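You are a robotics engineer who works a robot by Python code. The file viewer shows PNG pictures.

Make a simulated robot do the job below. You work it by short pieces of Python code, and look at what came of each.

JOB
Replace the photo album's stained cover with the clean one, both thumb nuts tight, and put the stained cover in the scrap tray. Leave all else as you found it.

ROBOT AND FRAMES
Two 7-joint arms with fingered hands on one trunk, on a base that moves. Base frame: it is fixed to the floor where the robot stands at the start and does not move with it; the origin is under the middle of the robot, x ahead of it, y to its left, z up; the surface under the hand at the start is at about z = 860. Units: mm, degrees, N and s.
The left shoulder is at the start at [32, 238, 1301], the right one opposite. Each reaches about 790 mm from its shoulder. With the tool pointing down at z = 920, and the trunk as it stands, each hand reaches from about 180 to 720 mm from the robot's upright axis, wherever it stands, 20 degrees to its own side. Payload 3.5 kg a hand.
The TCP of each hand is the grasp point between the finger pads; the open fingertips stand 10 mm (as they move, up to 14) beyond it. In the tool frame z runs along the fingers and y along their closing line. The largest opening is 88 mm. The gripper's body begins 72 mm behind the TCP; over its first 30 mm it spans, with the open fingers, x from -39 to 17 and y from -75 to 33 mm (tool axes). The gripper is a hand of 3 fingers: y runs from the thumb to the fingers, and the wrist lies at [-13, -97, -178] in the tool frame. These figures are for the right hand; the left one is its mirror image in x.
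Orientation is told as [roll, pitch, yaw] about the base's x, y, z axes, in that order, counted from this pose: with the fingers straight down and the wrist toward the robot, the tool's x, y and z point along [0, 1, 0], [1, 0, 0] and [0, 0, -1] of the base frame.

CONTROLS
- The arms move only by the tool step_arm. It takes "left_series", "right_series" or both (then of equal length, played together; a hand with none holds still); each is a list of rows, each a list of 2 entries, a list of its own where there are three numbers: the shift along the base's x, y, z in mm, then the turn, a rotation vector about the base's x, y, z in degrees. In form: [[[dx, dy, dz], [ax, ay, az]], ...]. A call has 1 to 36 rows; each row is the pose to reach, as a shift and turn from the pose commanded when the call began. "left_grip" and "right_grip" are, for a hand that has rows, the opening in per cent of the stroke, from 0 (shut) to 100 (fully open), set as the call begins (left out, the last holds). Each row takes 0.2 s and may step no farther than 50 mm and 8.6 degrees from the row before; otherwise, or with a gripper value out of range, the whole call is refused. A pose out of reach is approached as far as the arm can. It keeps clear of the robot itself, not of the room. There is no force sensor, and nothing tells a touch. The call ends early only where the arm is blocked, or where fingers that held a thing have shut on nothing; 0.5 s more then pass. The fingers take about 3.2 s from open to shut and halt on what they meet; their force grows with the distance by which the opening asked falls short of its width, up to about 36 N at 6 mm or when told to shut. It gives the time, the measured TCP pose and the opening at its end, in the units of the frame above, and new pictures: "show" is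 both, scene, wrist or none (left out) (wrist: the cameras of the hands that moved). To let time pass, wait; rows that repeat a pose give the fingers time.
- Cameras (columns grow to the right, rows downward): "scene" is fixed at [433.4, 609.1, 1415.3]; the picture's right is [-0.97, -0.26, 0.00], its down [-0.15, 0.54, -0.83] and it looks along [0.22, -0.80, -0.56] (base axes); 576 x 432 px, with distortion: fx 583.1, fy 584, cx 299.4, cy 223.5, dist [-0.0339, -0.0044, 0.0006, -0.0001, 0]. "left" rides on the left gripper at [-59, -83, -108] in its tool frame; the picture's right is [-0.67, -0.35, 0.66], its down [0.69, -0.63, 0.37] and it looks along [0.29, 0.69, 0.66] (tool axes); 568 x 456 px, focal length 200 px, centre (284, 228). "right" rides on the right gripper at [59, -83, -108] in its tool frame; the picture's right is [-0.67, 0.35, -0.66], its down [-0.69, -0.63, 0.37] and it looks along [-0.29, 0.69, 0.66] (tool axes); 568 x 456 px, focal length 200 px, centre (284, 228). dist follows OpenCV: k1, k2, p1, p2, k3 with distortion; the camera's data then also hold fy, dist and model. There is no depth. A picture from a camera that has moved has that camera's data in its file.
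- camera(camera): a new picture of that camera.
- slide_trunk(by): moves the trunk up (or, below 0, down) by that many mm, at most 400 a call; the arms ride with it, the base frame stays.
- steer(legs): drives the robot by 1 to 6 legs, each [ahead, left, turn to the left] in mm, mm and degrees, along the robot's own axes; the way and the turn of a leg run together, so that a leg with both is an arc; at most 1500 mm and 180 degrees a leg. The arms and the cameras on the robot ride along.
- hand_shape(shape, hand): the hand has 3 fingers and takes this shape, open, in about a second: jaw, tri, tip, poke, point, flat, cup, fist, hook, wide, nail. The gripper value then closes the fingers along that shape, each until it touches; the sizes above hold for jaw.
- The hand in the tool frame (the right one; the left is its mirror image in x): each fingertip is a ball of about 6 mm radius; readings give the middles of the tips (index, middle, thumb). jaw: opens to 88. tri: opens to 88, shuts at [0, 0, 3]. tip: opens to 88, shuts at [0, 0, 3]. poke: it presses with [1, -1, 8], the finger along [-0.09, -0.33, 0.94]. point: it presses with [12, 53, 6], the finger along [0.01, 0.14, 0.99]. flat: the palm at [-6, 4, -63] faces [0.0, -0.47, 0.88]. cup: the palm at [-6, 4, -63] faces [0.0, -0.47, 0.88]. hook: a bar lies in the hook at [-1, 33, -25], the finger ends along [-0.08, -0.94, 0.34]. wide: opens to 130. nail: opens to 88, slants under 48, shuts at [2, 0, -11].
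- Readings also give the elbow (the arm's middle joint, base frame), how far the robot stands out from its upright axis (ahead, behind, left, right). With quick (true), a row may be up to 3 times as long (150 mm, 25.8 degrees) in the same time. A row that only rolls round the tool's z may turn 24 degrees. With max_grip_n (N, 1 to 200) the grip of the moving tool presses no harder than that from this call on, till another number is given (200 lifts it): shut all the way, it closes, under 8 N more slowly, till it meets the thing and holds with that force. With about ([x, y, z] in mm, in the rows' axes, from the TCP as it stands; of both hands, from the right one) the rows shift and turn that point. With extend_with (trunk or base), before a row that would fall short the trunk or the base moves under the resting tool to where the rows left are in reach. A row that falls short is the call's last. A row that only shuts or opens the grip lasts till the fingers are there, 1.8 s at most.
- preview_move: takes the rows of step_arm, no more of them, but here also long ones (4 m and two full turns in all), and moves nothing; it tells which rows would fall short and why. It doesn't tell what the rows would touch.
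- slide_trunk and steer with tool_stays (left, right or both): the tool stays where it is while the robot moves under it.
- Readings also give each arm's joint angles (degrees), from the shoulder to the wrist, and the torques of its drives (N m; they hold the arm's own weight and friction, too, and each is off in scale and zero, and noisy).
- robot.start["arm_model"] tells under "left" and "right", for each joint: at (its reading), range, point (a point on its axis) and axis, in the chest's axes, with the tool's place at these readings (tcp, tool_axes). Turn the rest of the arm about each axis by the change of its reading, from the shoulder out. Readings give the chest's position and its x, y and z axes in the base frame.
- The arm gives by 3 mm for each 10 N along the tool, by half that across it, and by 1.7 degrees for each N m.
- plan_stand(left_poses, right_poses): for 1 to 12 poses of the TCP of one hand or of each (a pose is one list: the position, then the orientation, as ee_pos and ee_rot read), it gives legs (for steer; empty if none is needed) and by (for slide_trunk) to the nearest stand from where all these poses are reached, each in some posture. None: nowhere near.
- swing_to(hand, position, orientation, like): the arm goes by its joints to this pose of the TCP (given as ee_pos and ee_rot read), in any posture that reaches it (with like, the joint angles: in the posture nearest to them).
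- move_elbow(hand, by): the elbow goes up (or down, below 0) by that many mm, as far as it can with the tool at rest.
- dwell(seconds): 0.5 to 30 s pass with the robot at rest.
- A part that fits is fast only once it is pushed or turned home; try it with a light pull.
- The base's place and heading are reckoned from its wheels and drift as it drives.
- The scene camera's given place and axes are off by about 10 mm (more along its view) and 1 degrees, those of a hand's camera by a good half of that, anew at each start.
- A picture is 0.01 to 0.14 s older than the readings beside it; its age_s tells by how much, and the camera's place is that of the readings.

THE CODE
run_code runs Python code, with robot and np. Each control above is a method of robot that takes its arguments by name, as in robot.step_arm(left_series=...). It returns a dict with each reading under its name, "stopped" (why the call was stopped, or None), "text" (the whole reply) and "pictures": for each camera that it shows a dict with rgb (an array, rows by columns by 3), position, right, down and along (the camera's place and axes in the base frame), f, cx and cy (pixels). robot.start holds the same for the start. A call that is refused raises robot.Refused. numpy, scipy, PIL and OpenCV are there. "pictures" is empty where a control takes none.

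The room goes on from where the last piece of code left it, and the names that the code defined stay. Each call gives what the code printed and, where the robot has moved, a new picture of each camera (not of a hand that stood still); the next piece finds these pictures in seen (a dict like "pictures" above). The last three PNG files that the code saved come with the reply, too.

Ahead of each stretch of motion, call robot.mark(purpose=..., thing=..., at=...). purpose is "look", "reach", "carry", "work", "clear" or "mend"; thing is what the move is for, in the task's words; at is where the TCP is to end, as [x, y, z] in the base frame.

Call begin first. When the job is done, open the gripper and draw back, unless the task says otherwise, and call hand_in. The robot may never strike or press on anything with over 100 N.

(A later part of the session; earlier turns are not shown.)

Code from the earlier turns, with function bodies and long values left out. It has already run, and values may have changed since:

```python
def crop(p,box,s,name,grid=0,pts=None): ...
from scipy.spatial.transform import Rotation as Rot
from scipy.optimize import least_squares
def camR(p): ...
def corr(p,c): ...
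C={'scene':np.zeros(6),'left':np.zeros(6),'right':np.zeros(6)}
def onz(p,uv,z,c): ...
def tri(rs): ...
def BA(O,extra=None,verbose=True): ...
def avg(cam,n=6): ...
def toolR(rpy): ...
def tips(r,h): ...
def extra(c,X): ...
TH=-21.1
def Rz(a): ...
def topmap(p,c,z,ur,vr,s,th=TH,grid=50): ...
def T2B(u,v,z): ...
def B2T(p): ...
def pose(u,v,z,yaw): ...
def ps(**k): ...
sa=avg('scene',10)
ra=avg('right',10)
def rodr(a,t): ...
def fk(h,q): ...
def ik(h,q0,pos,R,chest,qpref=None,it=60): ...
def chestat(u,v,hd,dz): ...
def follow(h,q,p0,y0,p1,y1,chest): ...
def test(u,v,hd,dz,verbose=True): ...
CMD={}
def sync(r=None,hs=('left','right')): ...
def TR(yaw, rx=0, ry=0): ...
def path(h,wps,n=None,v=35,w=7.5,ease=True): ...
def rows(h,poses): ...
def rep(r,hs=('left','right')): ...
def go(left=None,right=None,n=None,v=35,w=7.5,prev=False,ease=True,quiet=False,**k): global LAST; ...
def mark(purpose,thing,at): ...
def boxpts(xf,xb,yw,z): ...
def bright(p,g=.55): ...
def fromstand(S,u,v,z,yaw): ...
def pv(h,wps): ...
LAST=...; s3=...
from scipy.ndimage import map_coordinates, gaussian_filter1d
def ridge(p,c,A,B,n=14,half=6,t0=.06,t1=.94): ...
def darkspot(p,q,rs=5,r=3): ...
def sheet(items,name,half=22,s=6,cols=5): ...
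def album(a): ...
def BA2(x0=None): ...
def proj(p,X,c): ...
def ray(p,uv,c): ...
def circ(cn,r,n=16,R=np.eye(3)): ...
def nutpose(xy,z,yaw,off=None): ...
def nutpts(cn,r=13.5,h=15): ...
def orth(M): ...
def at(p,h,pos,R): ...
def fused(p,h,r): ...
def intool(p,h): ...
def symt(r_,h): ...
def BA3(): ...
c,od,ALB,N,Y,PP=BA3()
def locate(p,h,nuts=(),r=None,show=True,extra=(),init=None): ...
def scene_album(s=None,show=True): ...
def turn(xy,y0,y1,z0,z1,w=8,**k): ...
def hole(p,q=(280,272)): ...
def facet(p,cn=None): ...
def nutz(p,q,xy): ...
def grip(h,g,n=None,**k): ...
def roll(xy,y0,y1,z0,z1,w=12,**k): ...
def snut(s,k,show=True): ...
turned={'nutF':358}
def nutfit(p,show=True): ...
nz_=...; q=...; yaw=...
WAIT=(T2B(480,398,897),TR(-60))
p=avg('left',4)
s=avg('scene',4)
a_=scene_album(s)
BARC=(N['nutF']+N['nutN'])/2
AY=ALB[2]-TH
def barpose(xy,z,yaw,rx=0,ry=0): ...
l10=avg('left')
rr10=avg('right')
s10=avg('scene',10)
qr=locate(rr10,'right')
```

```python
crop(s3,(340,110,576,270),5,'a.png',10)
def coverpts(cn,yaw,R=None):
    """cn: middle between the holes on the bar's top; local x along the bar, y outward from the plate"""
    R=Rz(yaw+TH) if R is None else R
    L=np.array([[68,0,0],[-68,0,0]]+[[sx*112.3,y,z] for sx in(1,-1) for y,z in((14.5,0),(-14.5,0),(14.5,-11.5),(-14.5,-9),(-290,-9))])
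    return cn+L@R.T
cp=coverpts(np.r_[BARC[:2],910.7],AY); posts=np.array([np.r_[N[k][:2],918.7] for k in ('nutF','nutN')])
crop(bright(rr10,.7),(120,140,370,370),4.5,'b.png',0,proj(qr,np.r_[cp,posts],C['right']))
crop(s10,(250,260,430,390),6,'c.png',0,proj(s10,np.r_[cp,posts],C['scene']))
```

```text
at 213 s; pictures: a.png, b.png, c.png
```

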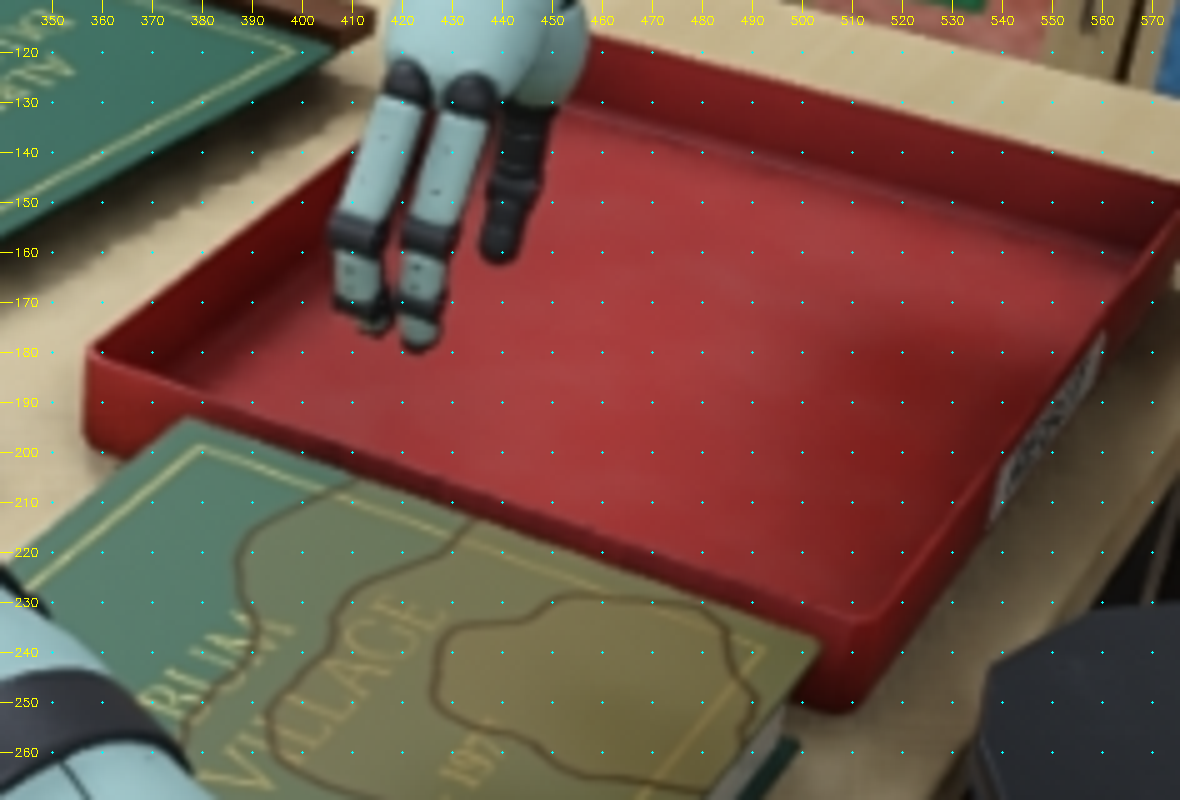

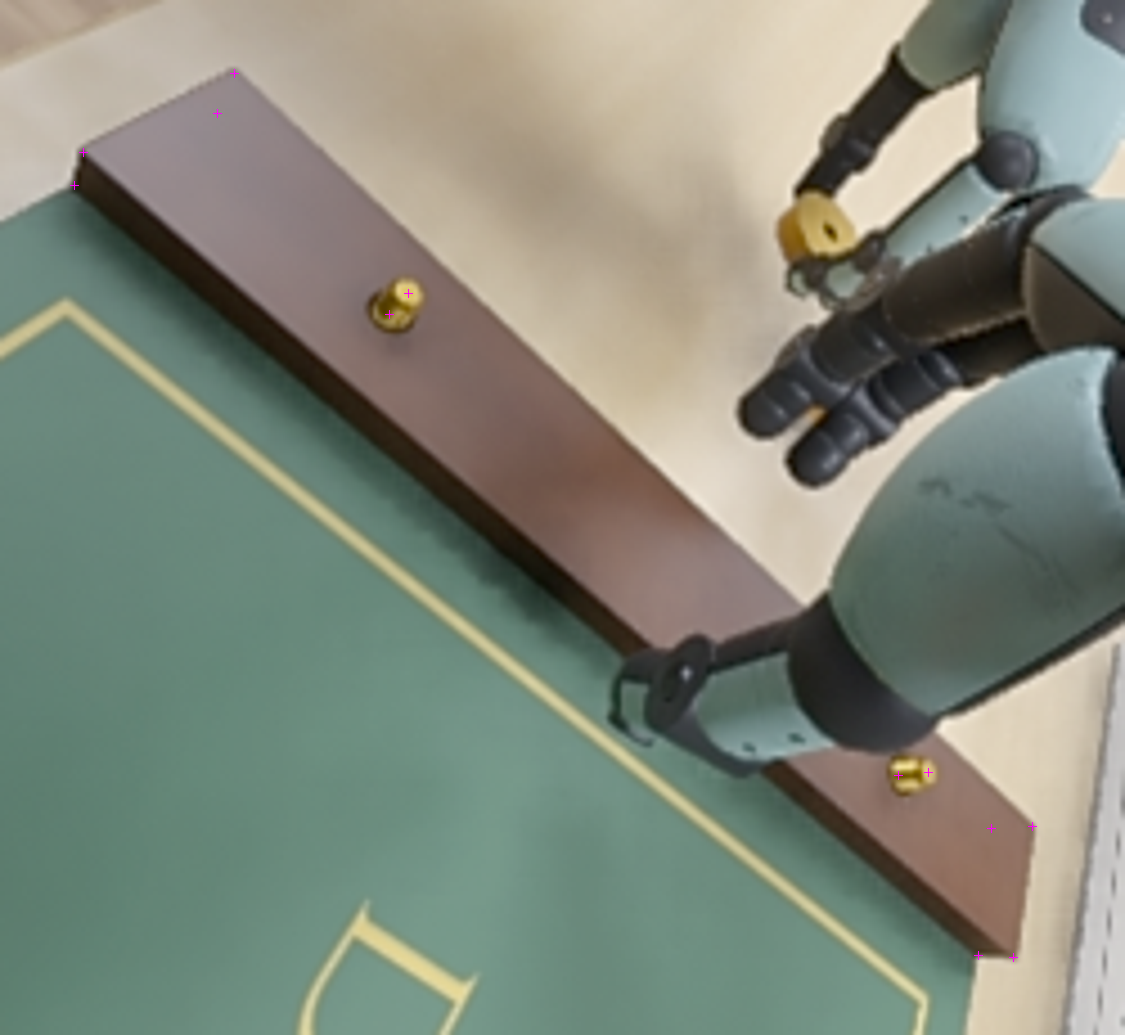

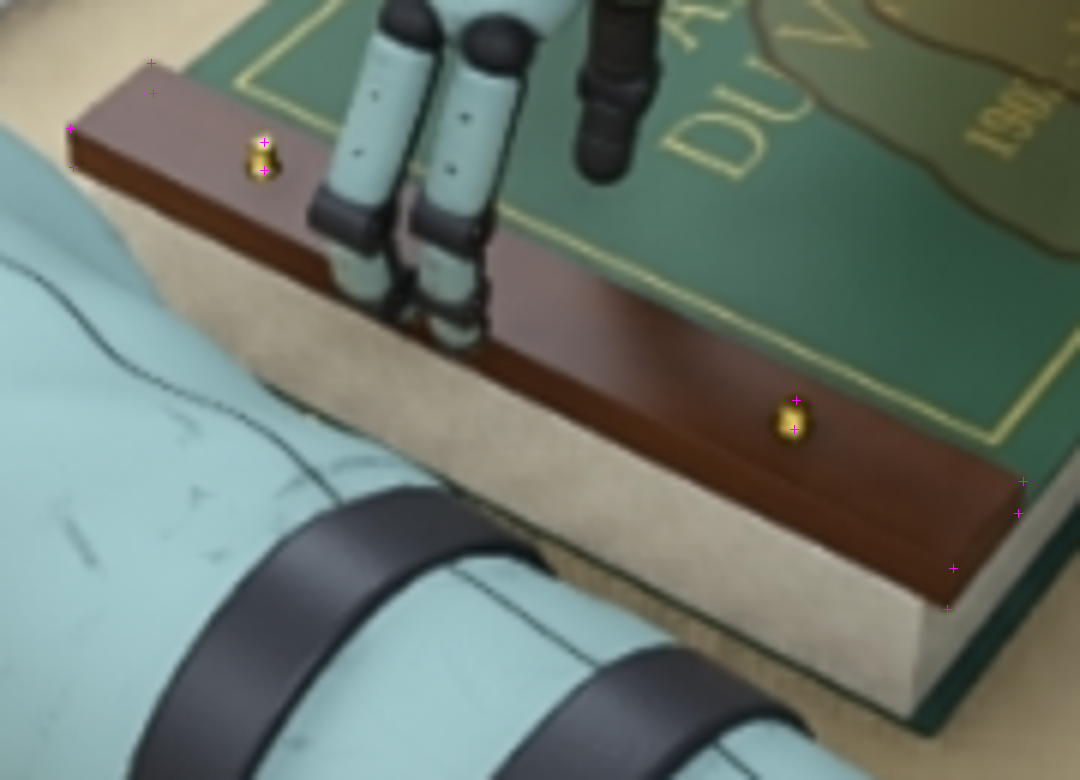

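```python
sh=np.r_[od[:2],0]
for nm,a,b in [('FL',(356.5,179.5),(276,228)),('NL',(512.5,234),(114.5,323))]:
    o,d=ray(ra,b,C['right']); Xx,e=tri([ray(sa,a,C['scene']),(o+sh,d)]); print(nm,B2T(Xx),np.array(e))
zr=Xx[2]; print('NR',B2T(onz(sa,(577,146.5),zr,C['scene'])),'FR',B2T(onz(ra,(360,374),zr,C['right'])+sh))
wp=barpose(BARC+T2B(0,.3,0),908.8,90+AY,4)
mark('reach','stained cover',wp[0])
r=go(right=[wp],v=8,right_grip=45)
p=avg('right',4); locate(p,'right')
r=grip('right',0,30)
rr11=avg('right'); q11=locate(rr11,'right'); s11=avg('scene'); scene_album(s11); l11=avg('left'); print(hole(l11))
print('tips z',(np.array(r['right_fingertips'])@q11['R'].T+q11['tcp'])[:,2])
sheet([('r',bright(rr11,.7),(280,272),[]),('s',s11,(330,305),[]),('l',bright(l11,.7),(262,140),[])],'a.png',36,6,3)
```

```text
FL [647.8 -46.  900.2] [0.7 0.7]
NL [361.9 -47.3 899.3] [2.4 2.4]
NR [ 368.2 -415.7  899.3] FR [ 645.4 -408.4  899.3]
t 214.5 stopped None
  right T [482.3 265.5 909. ] rot [-0.1  4.2 90. ] d [0.3 0.6 0.2] gap 39.8 tips [[4.9, 25.4, 2.1], [-9.6, 25.9, 4.0], [-0.5, -25.5, 2.4]] 
     q [59.1, 22.8, -48.6, 99.5, 77.7, -91.9, 39.7] tq [13.92, 1.43, 4.08, 2.75, 0.07, 0.03, -0.03] elb [ 531.  -94. 1016.]
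locate right [21, 5, 0, 0] true-read [-0.4 -1.  -0.9] sd [0.8 0.1 0.6] med 0.02 TCP [482.9 264.5 909.1] true-cmd [ 0.9 -0.4  0.3] [-0.16, -0.11, 0.26]
t 216.6 stopped None
  right T [484.2 265.1 908.8] rot [-0.1  4.2 90.1] d [2.2 0.2 0. ] gap 22.2 tips [[5.0, 18.6, 2.9], [-8.8, 20.5, 2.9], [-0.5, -16.9, 2.9]] 
     q [59.2, 22.9, -48.6, 99.6, 77.9, -91.9, 39.8] tq [12.34, 1.4, 3.59, 3.0, 0.02, 0.31, 0.0] elb [ 534.  -96. 1018.]
locate right [24, 5, 0, 0] true-read [-0.3 -1.  -0.8] sd [0.8 0.1 0.6] med 0.05 TCP [484.3 263.8 908.3] true-cmd [ 2.3 -1.1 -0.5] [-0.21, -0.15, 0.46]
scene album shift [-0.   0.7] turn -0.10 [16, 5, 5, 16]
[279.5 273.1]
tips z [904.  903.9 906.7]
at 217 s; pictures: scene, right, a.png
```

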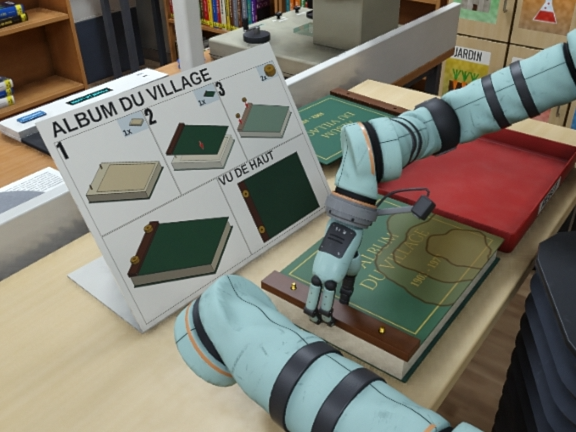

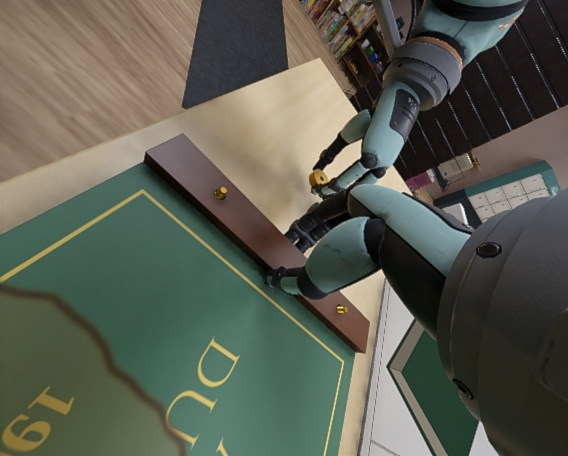

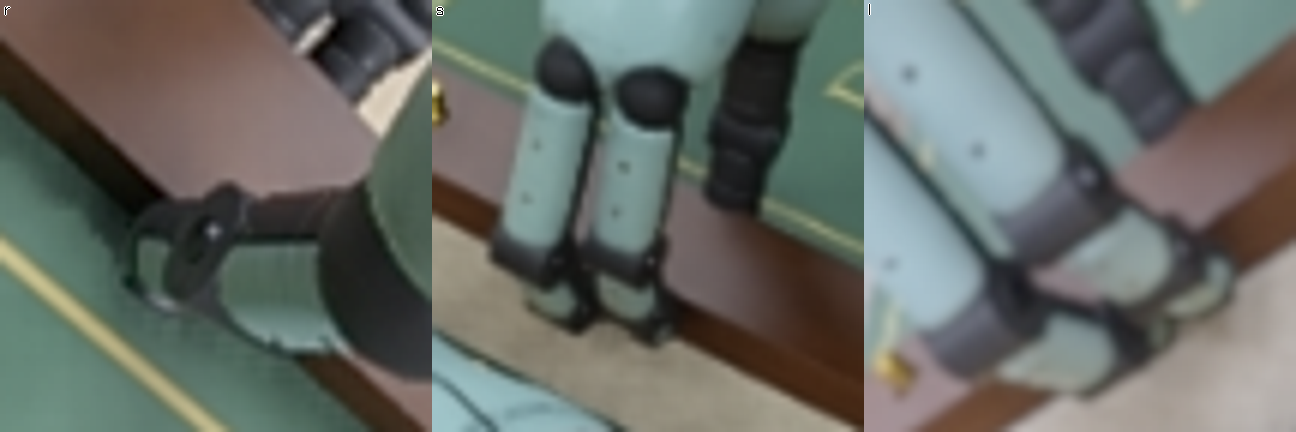

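```python
O0=np.r_[BARC[:2],910.7]; RA=Rz(ALB[2]); GL=(np.array(album(ALB))-O0)@RA; print(GL)
HL,HW=112.4,14.7
EDG=[((-HL,HW,0),(-35,HW,0)),((-HL,-HW,0),(-HL,HW,0)),((HL,-HW,0),(HL,HW,0)),((85,HW,0),(HL,HW,0)),((-HL,-HW,-9),(-25,-HW,-9)),((55,-HW,-9),(HL,-HW,-9)),((-HL,-25,-9),(-HL,-90,-9)),((HL,-25,-9),(HL,-90,-9))]
def edge(p,c,A,B,n=8,half=4,thr=6):
    im=p['rgb'].astype(float); out=[]
    for t in np.linspace(.12,.88,n):
        Xw=A+(B-A)*t; q=proj(p,Xw,c); tg=proj(p,Xw+(B-A)*.01,c)-q; tg/=np.linalg.norm(tg); nr=np.array([-tg[1],tg[0]])
        if not(6<q[0]<im.shape[1]-6 and 6<q[1]<im.shape[0]-6): continue
        s=np.arange(-half-2,half+2.01,.1)
        pr=np.array([np.mean([map_coordinates(im[...,k],[q[1]+s*nr[1]+a*tg[1],q[0]+s*nr[0]+a*tg[0]],order=1) for a in np.arange(-2,2.1,.5)],0) for k in range(3)])
        g=np.linalg.norm(gaussian_filter1d(pr,6,order=1,axis=1),axis=0)[20:-20]*10; i=g.argmax()
        if g[i]>thr and 0<i<len(g)-1: out.append(q+s[20+i]*nr)
    return np.array(out).reshape(-1,2)
def linres(p,c,A,B,uv):
    if len(uv)==0: return np.zeros(0)
    a=proj(p,A,c); b=proj(p,B,c); t=(b-a)/np.linalg.norm(b-a); return (uv-a)@np.r_[-t[1],t[0]]
GLS=[(GL[0],GL[1]),(GL[1],GL[1]+(GL[2]-GL[1])*.3),(GL[0],GL[0]+(GL[3]-GL[0])*.3)]
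def coverfit(p,o,R,show=True,halves=(7,3,2)):
    """pose of the cover in the right tool's frame"""
    t=intool(p,'right'); c0=C['right']
    for half in halves:
        obs=[(A,B,ridge(t,c0,o+R@A,o+R@B,16,half)) for A,B in GLS]+[(np.array(A),np.array(B),edge(t,c0,o+R@A,o+R@B,8,min(half,4))) for A,B in EDG]
        def f(x):
            R2=Rot.from_rotvec(np.radians(x[3:])).as_matrix()@R; o2=o+x[:3]
            return np.r_[np.concatenate([linres(t,c0,o2+R2@A,o2+R2@B,uv) for A,B,uv in obs]),x*.01]
        s=least_squares(f,np.zeros(6),loss='cauchy',f_scale=.3 if half<5 else 1.); x=s.x
        R=Rot.from_rotvec(np.radians(x[3:])).as_matrix()@R; o=o+x[:3]
    if show: print('cover in tool',o.round(2).tolist(),'tilt',np.degrees(Rot.from_matrix(R@np.diag([-1,1,-1.])).as_rotvec()).round(2).tolist(),[len(u) for _,_,u in obs],[round(float(np.median(linres(t,c0,o+R@A,o+R@B,uv))),2) if len(uv) else None for A,B,uv in obs])
    return o,R
oh,Rh=coverfit(rr10,qr['R'].T@(O0-qr['tcp']),qr['R'].T@RA)
og,Rg=coverfit(rr11,q11['R'].T@(O0-q11['tcp']),q11['R'].T@RA)
mark('carry','stained cover',T2B(506,-103,875))
r=go(right=[(CMD['right'][0]+[0,0,10],CMD['right'][1])],v=3)
p=avg('right'); o1,R1=coverfit(p,og,Rg); s=avg('scene'); l=avg('left')
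crop(s,(250,170,520,400),4,'a.png'); crop(bright(l,.7),(190,10,440,220),4,'b.png')
```

```text
[[ -98.8  -29.6   -9. ]
 [  98.7  -29.6   -9. ]
 [  98.7 -276.5   -9. ]
 [ -98.8 -276.5   -9. ]]
cover in tool [-1.46, 0.0, 19.67] tilt [-1.12, 0.28, 0.12] [16, 12, 7, 8, 8, 8, 8, 8, 8, 7, 8] [-0.1, 0.11, -0.57, 0.02, -0.08, 0.14, -0.1, 0.99, 0.67, 0.12, 0.13]
cover in tool [-1.22, 1.08, -1.65] tilt [-5.13, 0.28, 0.4] [16, 12, 2, 8, 8, 8, 8, 8, 8, 7, 7] [-0.06, 0.08, -1.02, -0.0, -0.05, 0.11, -0.13, 1.07, 0.73, -0.12, 0.09]
t 217.7 stopped None
  right T [483.4 263.6 917.6] rot [-0.2  4.1 90. ] d [ 1.4 -1.3 -1.2] gap 21.1 tips [[5.0, 18.6, 2.9], [-8.8, 20.5, 2.9], [-0.5, -16.9, 2.9]] 
     q [59.9, 23.3, -48.4, 100.4, 78.7, -92.6, 40.8] tq [15.69, 1.29, 5.8, 3.76, -0.18, 0.55, 0.01] elb [ 533.  -92. 1019.]
cover in tool [-0.47, 0.84, -1.45] tilt [-6.26, 0.34, 0.15] [16, 12, 3, 8, 8, 8, 8, 8, 8, 7, 8] [-0.07, 0.15, -1.04, 0.05, -0.08, 0.19, -0.07, 1.02, 0.68, -0.14, 0.11]
at 218 s; pictures: scene, right, a.png, b.png
```

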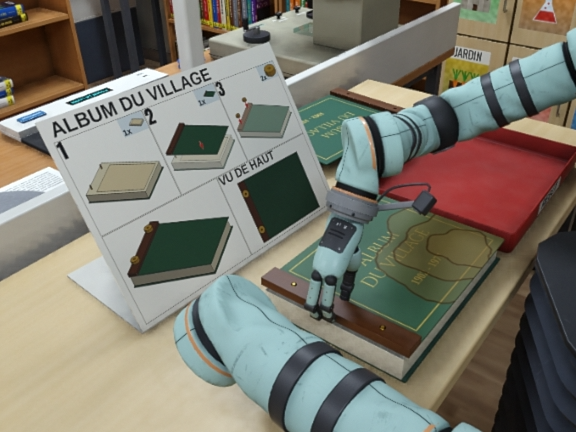

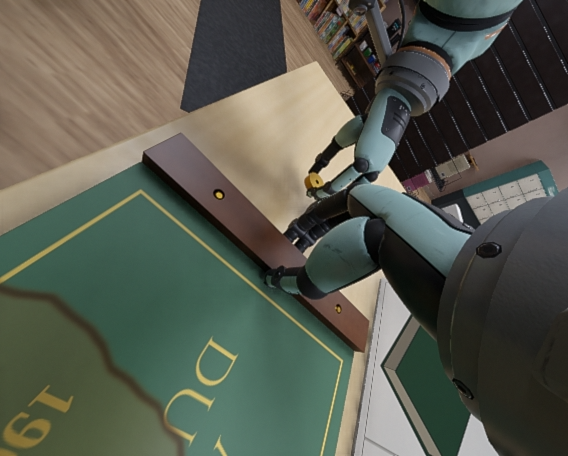

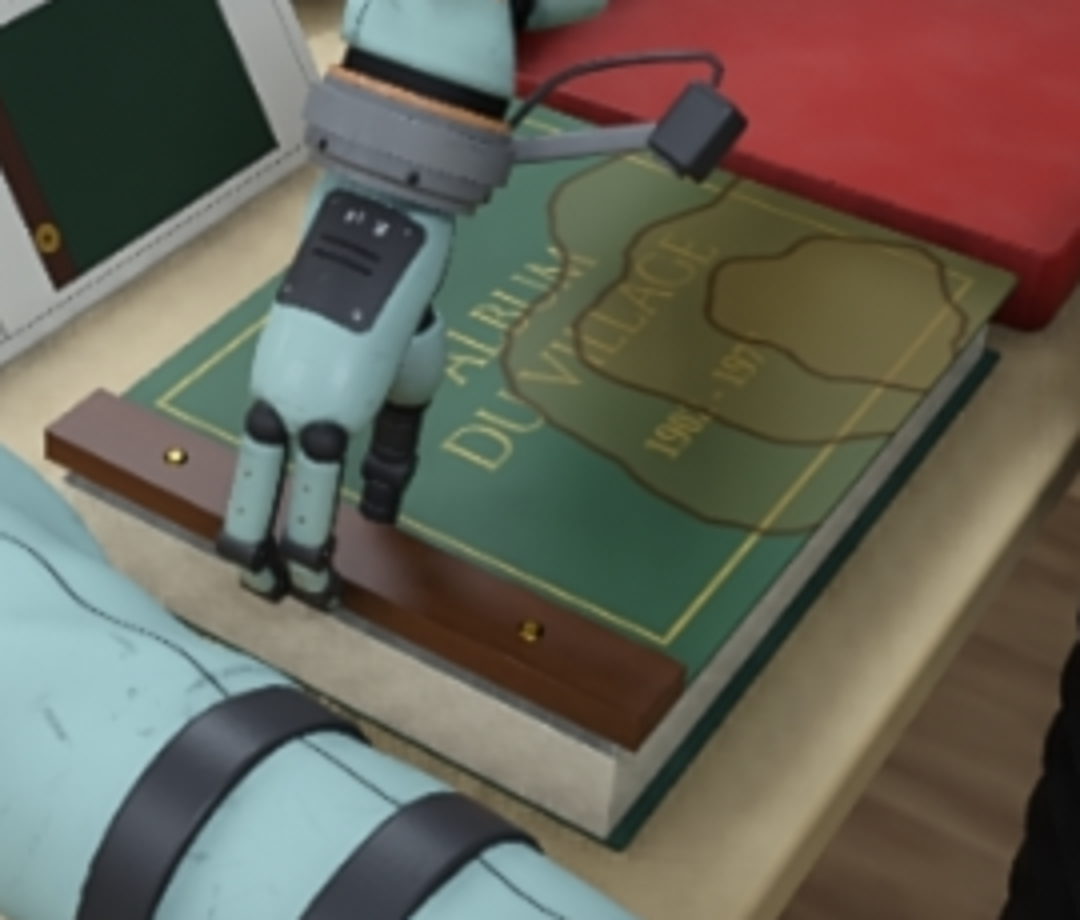

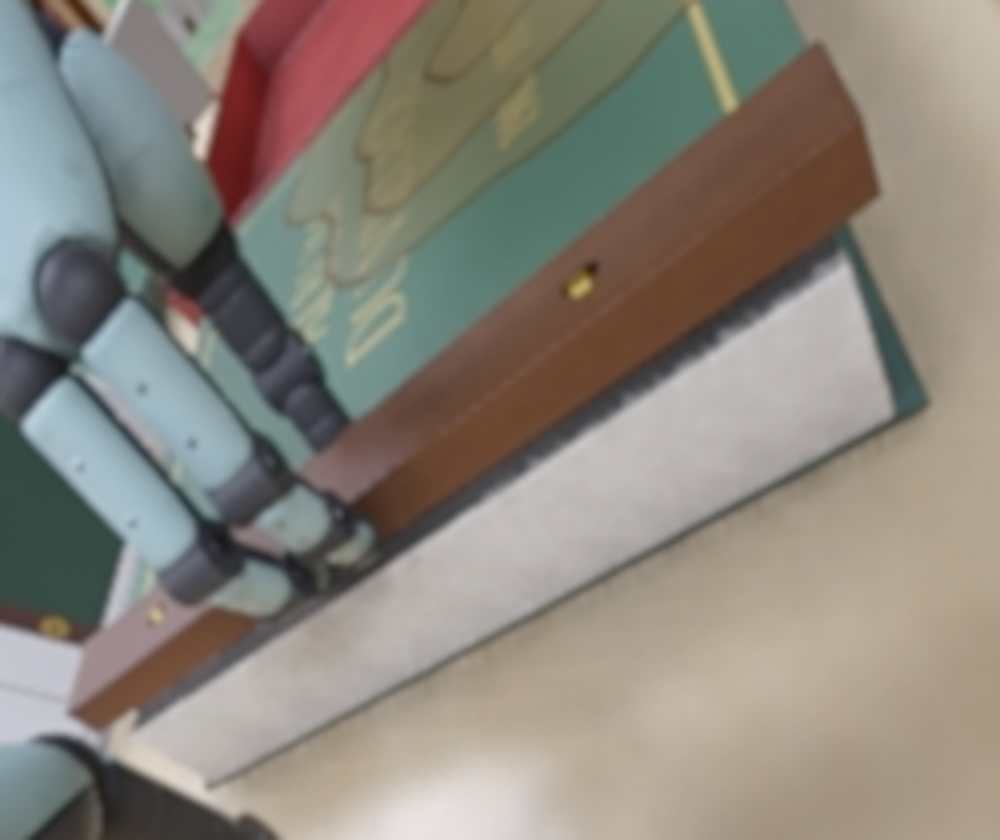

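```python
# trim the edge model on the picture whose pose is known
t=intool(rr10,'right'); o_,R_=qr['R'].T@(O0-qr['tcp']),qr['R'].T@RA; E2=[]
for A,B in EDG:
    A=np.array(A,float);B=np.array(B,float); uv=edge(t,C['right'],o_+R_@A,o_+R_@B,12,2); n=np.cross([0,0,1],(B-A)/np.linalg.norm(B-A))
    k=least_squares(lambda k:linres(t,C['right'],o_+R_@(A+k*n),o_+R_@(B+k*n),uv),[0.],loss='cauchy',f_scale=.2).x; E2.append((A+k*n,B+k*n))
EDG=E2; print([e[0].round(1).tolist() for e in EDG])
oh,Rh=coverfit(rr10,o_,R_); og,Rg=coverfit(rr11,og,Rg); o1,R1=coverfit(p,o1,R1)
r=go(right=[(CMD['right'][0]+[0,0,22],TR(90+AY,6))],v=4)
p=avg('right'); o1,R1=coverfit(p,o1,R1); s=avg('scene'); l=avg('left')
crop(s,(250,170,520,400),4,'a.png'); crop(bright(l,.7),(190,0,440,210),4,'b.png')
```

```text
[[-112.4, 15.5, 0.0], [-113.3, -14.7, 0.0], [113.6, -14.7, 0.0], [85.0, 15.3, 0.0], [-112.4, -15.3, -9.0], [55.0, -15.2, -9.0], [-112.8, -25.0, -9.0], [112.3, -25.0, -9.0]]
cover in tool [-1.5, 0.63, 21.12] tilt [-0.27, -0.07, 0.29] [16, 13, 7, 8, 8, 8, 8, 8, 8, 7, 8] [-0.0, 0.0, -0.0, 0.02, 0.02, -0.01, 0.0, 0.0, 0.0, -0.0, 0.0]
cover in tool [-1.39, 1.67, -0.45] tilt [-4.39, 0.07, 0.5] [16, 12, 2, 8, 8, 8, 8, 8, 8, 7, 7] [0.0, -0.0, -0.11, -0.01, -0.01, -0.01, -0.04, 0.0, 0.0, -0.0, 0.0]
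cover in tool [-0.62, 1.49, -0.21] tilt [-5.52, 0.11, 0.27] [16, 12, 3, 8, 8, 8, 8, 8, 8, 7, 8] [0.01, -0.0, -0.1, 0.15, -0.0, 0.03, 0.02, -0.05, 0.01, 0.01, -0.0]
t 219.6 stopped None
  right T [483.6 265.4 941.2] rot [ 0.2  6.  89.9] d [1.6 0.5 0.4] gap 21.5 tips [[5.0, 18.6, 2.9], [-8.8, 20.5, 2.9], [-0.5, -16.9, 2.9]] 
     q [64.1, 23.7, -48.3, 100.2, 84.0, -96.7, 44.4] tq [15.71, 2.27, 5.26, 3.29, 0.08, 0.09, 0.03] elb [ 543.  -86. 1043.]
cover in tool [-0.64, 1.48, -0.17] tilt [-6.4, -0.0, 0.06] [16, 12, 3, 8, 8, 8, 8, 8, 8, 7, 8] [-0.0, -0.0, -0.1, 0.05, -0.01, -0.01, 0.0, -0.0, -0.0, 0.01, -0.0]
at 220 s; pictures: scene, right, a.png, b.png
```

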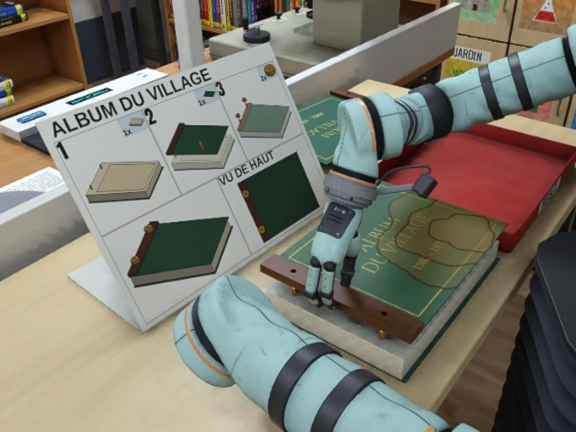

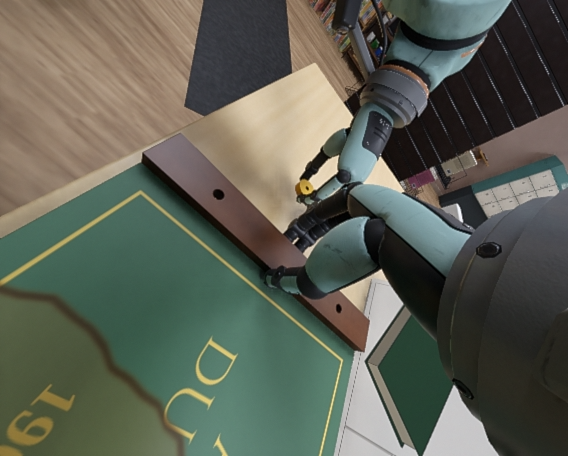

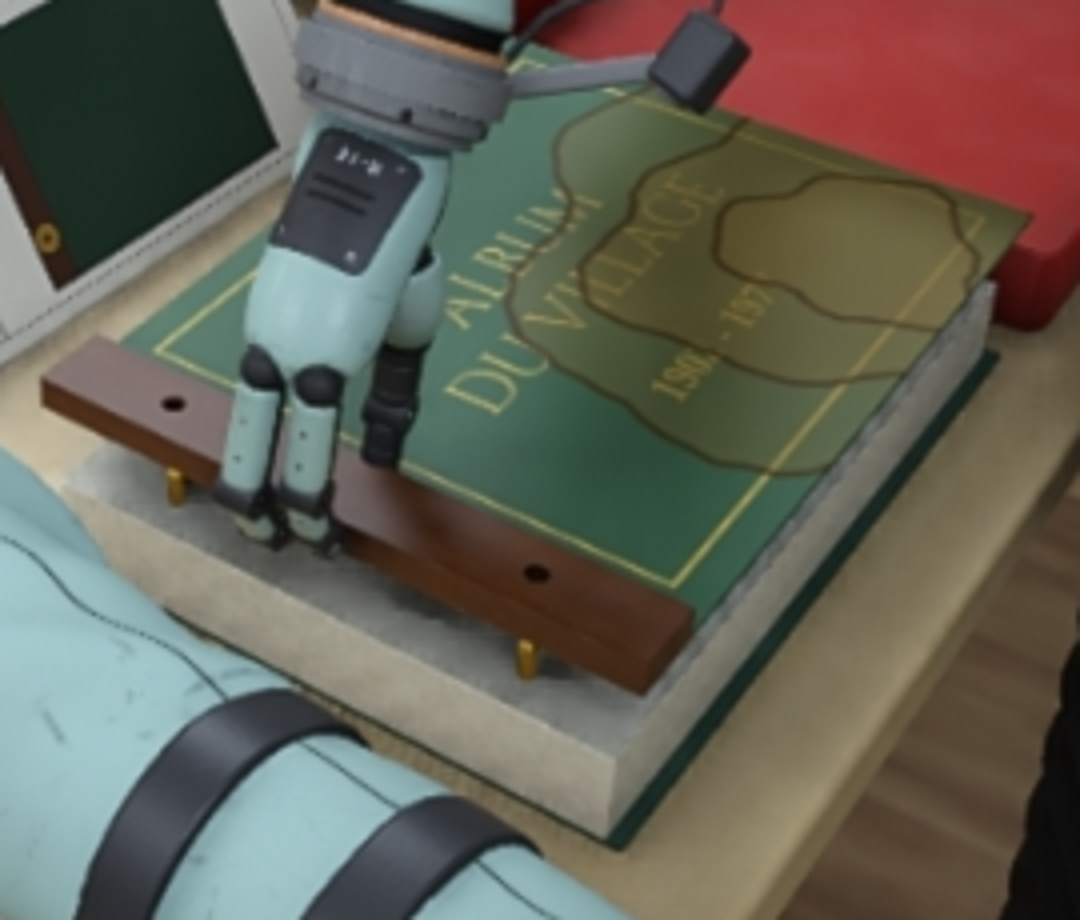

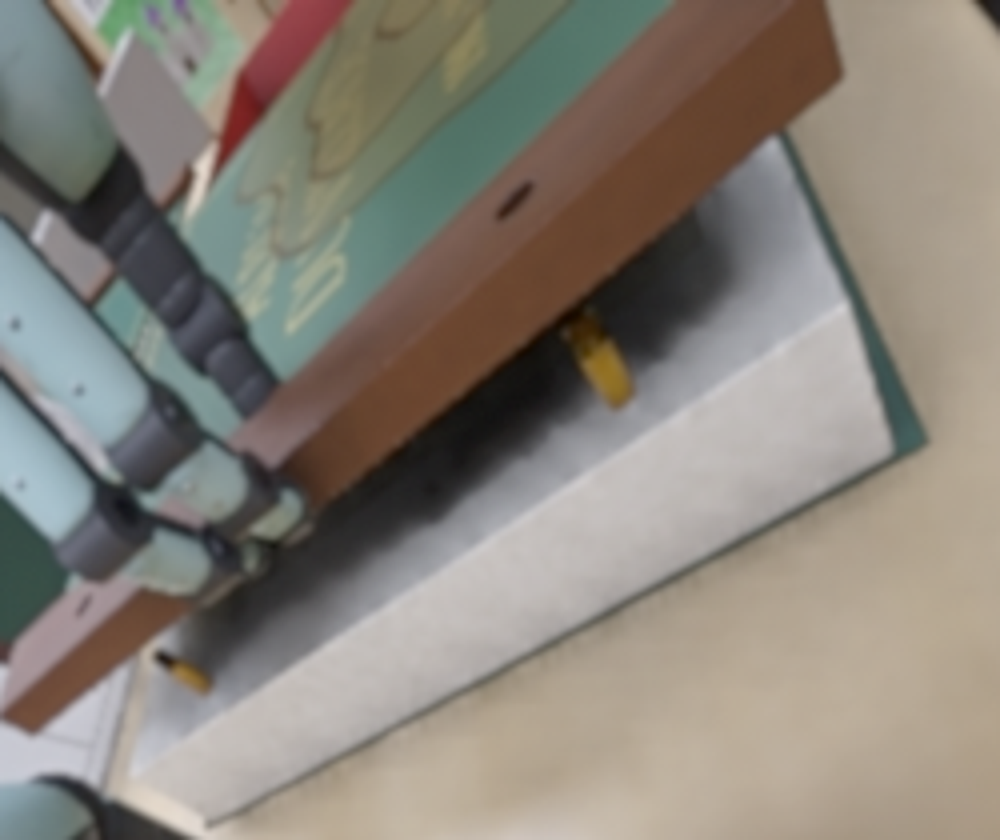

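```python
REF=dict(s=avg('scene',10),l=avg('left',10),r=avg('right',10),cmd=CMD['right'],o=o1,R=R1,read=LAST)
TRAY=T2B(505,-104,0)
w_=[barpose(T2B(488,200,0),950,90,6.2),barpose(TRAY,946,90,6.2)]
print(pv('right',w_+[barpose(TRAY,874,90,5)]))
r=go(right=w_,v=25)
p=avg('right'); o1,R1=coverfit(p,o1,R1); s12=avg('scene',10); l12=avg('left',10); r12=LAST; print(hole(l12))
crop(s12,(240,100,576,400),3.4,'a.png')
```

```text
5 rows: every row is in reach
t 223.8 stopped None
  right T [ 505.2 -104.9  945.1] rot [ 0.1  6.3 89.8] d [ 1.2 -0.9 -0.9] gap 21.5 tips [[5.0, 18.6, 2.9], [-8.8, 20.5, 2.9], [-0.5, -16.9, 2.9]] 
     q [-10.0, 76.6, 12.5, 142.4, 109.4, -79.7, 8.3] tq [3.63, 7.39, 4.65, 1.78, 0.12, 0.17, -0.01] elb [ 419. -455. 1102.]
cover in tool [-0.73, 1.49, -0.23] tilt [-6.44, 0.3, 0.14] [16, 12, 2, 8, 8, 8, 8, 7, 8, 7, 8] [0.09, 0.1, -0.0, -0.2, 0.2, -0.01, -0.0, 0.1, -0.11, 0.1, 0.01]
[279.5 273.3]
at 224 s; pictures: scene, right, a.png
```

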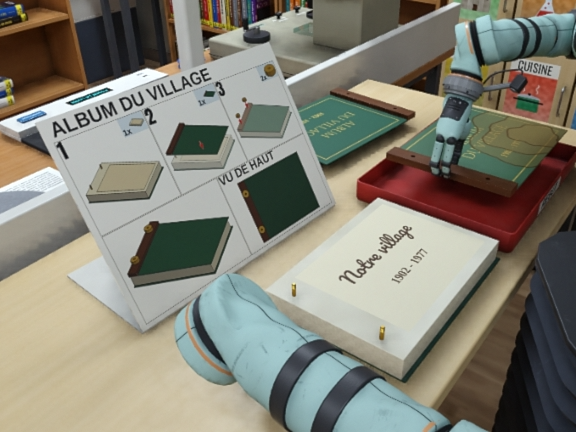

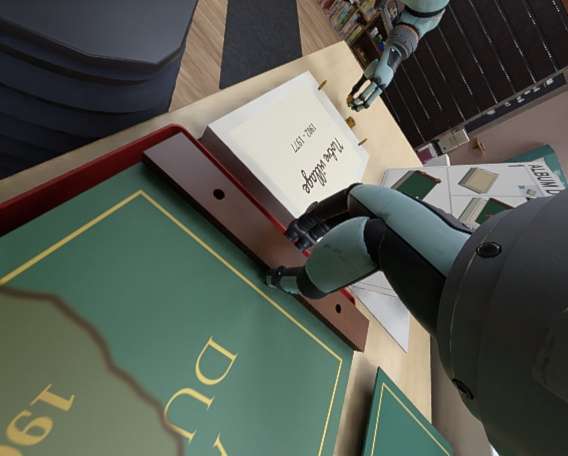

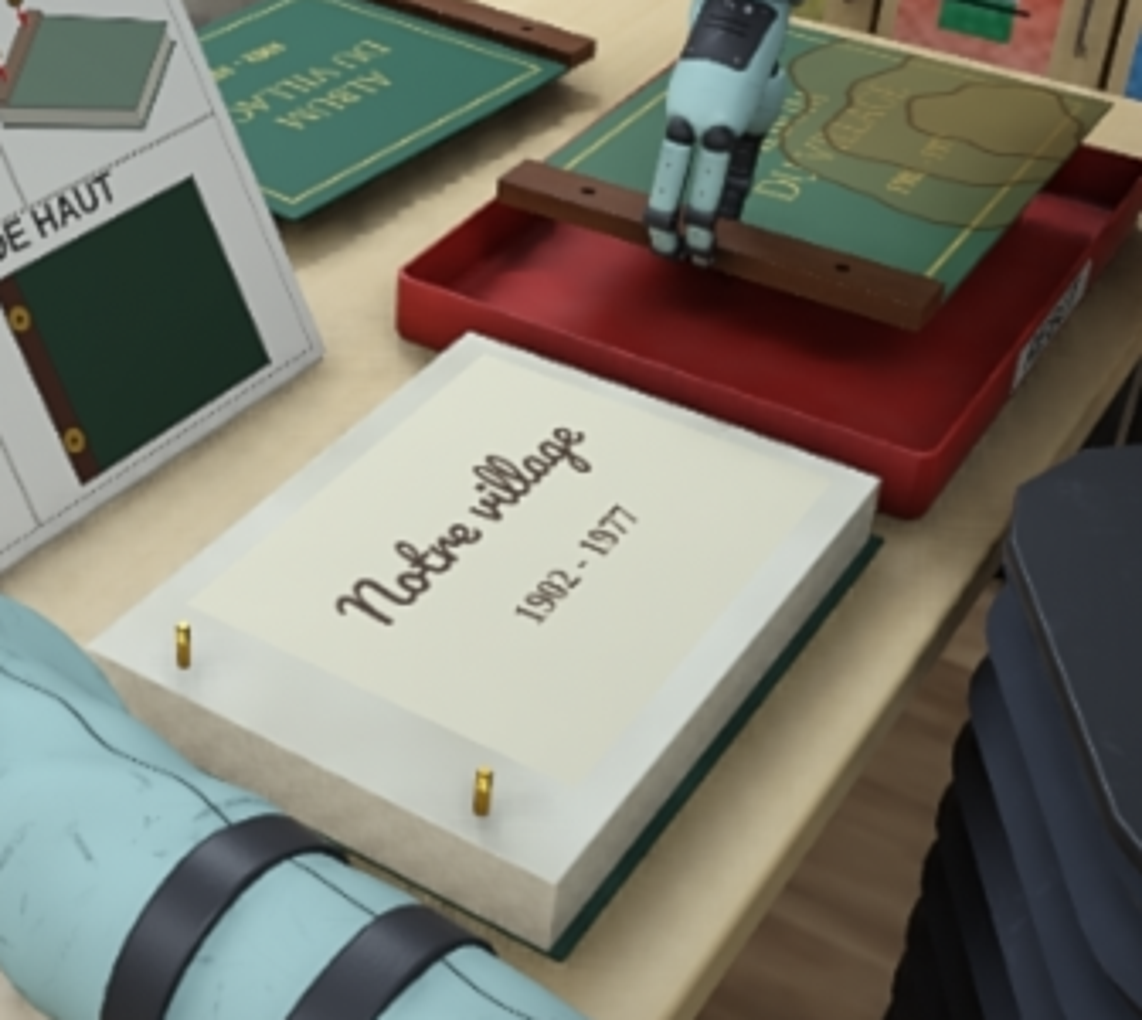

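```python
r=go(right=[barpose(TRAY,877,90,5)],v=10)
p=avg('right'); o1,R1=coverfit(p,o1,R1); s=avg('scene')
crop(s,(340,100,576,270),5,'a.png')
```

```text
t 225.8 stopped None
  right T [ 504.1 -104.   875.5] rot [ 0.5  5.3 89.9] d [ 0.1  0.  -1.5] gap 21.5 tips [[5.0, 18.6, 2.9], [-8.8, 20.5, 2.9], [-0.5, -16.9, 2.9]] 
     q [-11.4, 65.9, 1.8, 137.9, 96.3, -78.0, 0.5] tq [2.96, 7.73, 4.42, 3.25, 0.22, 0.22, 0.02] elb [ 394. -446. 1051.]
cover in tool [-0.57, 1.66, -0.21] tilt [-5.51, -0.6, 0.19] [16, 12, 3, 8, 8, 8, 8, 6, 8, 7, 7] [0.1, 0.1, 0.13, -0.22, 0.21, -0.08, -0.2, 0.06, 0.01, 0.1, -0.11]
at 226 s; pictures: scene, right, a.png
```

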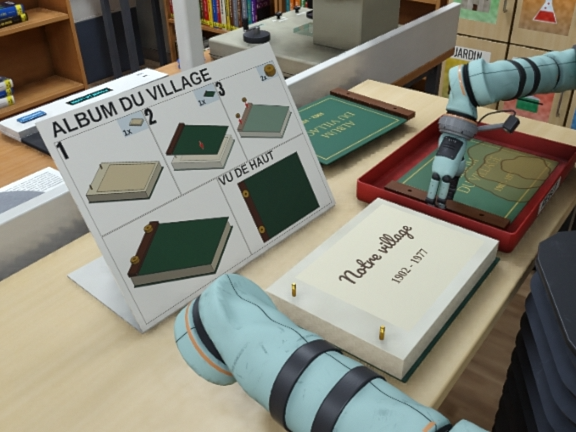

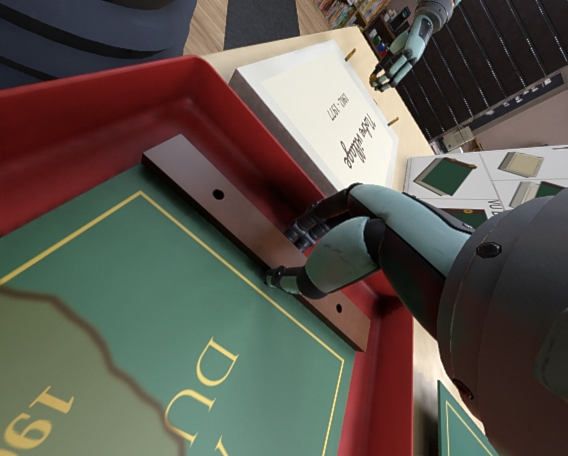

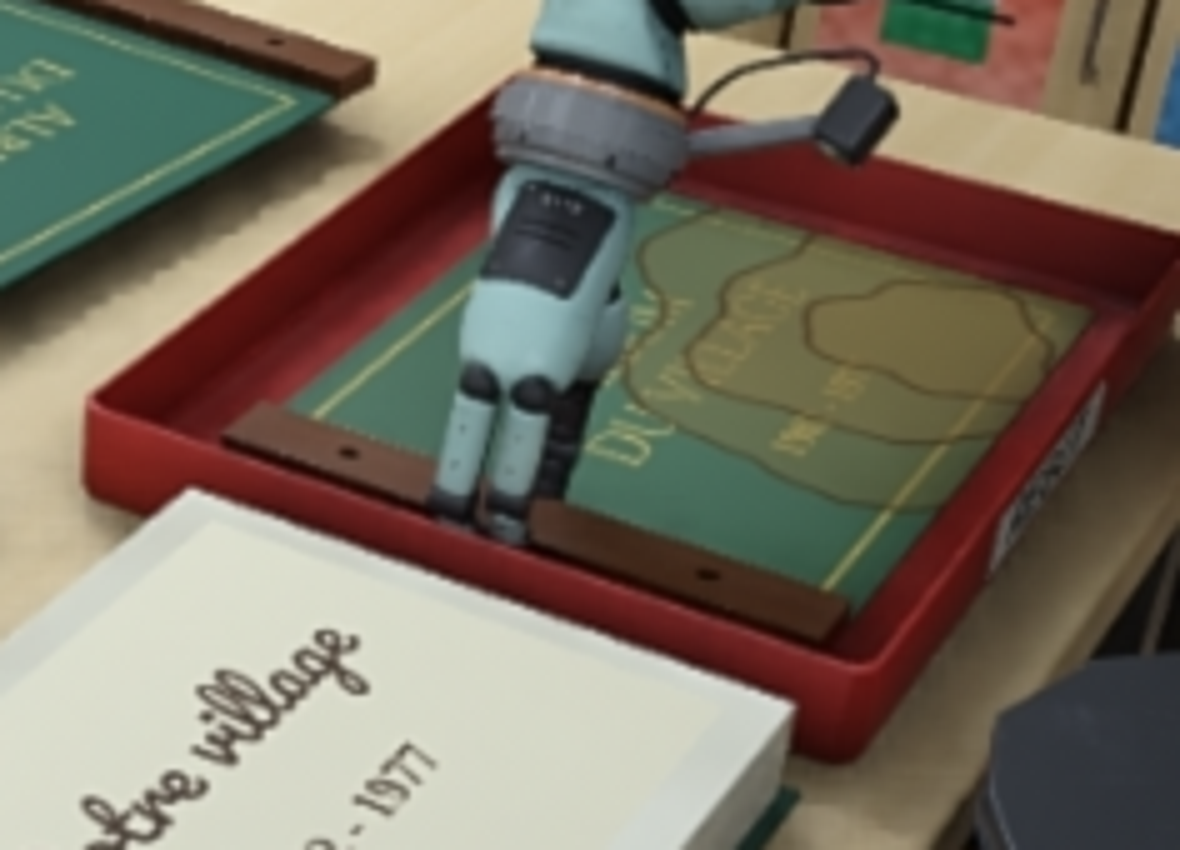

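```python
mark('clear','stained cover',T2B(505,-104,925))
r=go(right=[barpose(TRAY,876,90,5)],right_grip=46,n=5,quiet=True)
CL=T2B(824,-385,0)
w_=[barpose(TRAY,915,90,4),barpose(T2B(580,-170,0),955,55,2),barpose(T2B(715,-290,0),960,-20,2),barpose(CL,935,-96,4)]
mark('reach','clean cover',T2B(824,-385,893))
if go(right=w_,v=25,w=8.2,prev=True): r=go(right=w_,v=25,w=8.2,right_grip=50)
rr13=avg('right'); r13=LAST; s13=avg('scene')
```

```text
26 rows: every row is in reach
t 234.0 stopped None
  right T [ 826.8 -384.4  936. ] rot [  0.1   4.1 -96. ] d [1.8 0.7 1. ] gap 43.6 tips [[5.0, 26.8, 2.9], [-9.2, 28.4, 3.0], [0.4, -27.8, 1.8]] 
     q [40.9, 74.3, -23.6, 55.6, 90.9, -128.8, 153.9] tq [10.83, 12.27, 3.93, 1.68, -0.27, -0.29, 0.02] elb [ 539. -350. 1120.]
at 234 s; pictures: scene, right
```

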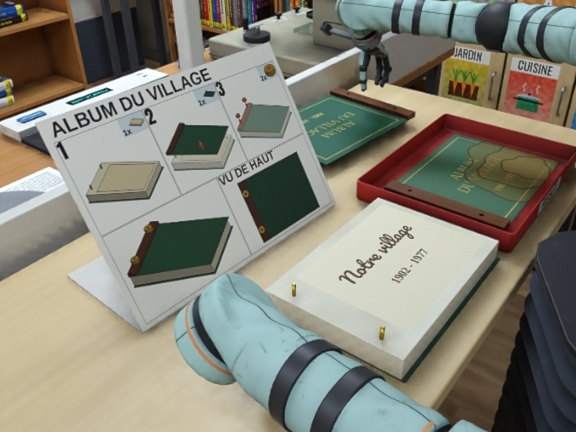

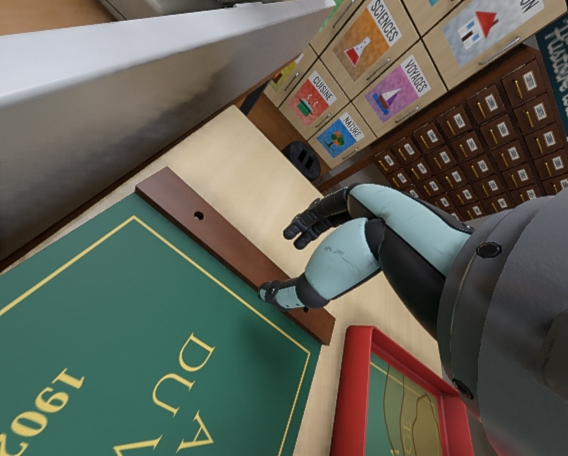

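```python
t=intool(rr13,'right')
Lp=np.array([GL[0],GL[1],[-68,0,0],[-113,15.4,0],[113,15.4,0],[-113,-15,0]]); uv=np.array([(133,215),(309,352),(199,215),(166,166.5),(334,319),(135,186)])
def f(x): return (proj(t,x[:3]+Lp@(Rot.from_rotvec(x[3:]).as_matrix()@Rg).T,C['right'])-uv).ravel()
s_=least_squares(f,np.r_[0,0,40,0,0,0]); print(s_.fun)
oc,Rc=coverfit(rr13,s_.x[:3],Rot.from_rotvec(s_.x[3:]).as_matrix()@Rg,halves=(3,2,2))
q13=fused(rr13,'right',r13)
for nm,(pos,R) in (('read',(q13['tcp'],q13['R'])),('cmd',CMD['right'])):
    OW=pos+R@oc; RW=R@Rc; print(nm,B2T(OW),Rot.from_matrix(Rz(-TH)@RW).as_euler('xyz',degrees=True).round(2).tolist())
crop(bright(rr13,.7),(110,140,370,380),4.5,'a.png',0,proj(t,coverpts(oc,0,Rc),C['right']))
crop(s13,(290,60,430,180),7,'b.png',0,proj(s13,np.r_[coverpts(OW,0,RW),tips(r13,'right')],C['scene']))
```

```text
[ 0.4  0.7 -0.2  0.8 -1.   0.5  0.8 -0.1  0.2 -1.2 -0.2 -0.9]
cover in tool [-0.08, 5.12, 40.98] tilt [-3.88, -0.18, -0.32] [16, 16, 11, 8, 8, 8, 7, 8, 8, 8, 8] [-0.03, 0.0, 0.0, 0.03, 0.01, -0.0, 0.09, 0.02, -0.01, 0.0, 0.0]
read [ 826.5 -386.5  894.3] [-0.21, -0.1, 174.34]
cmd [ 824.7 -387.3  893.8] [-0.12, -0.16, 174.33]
at 234 s; pictures: a.png, b.png
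```

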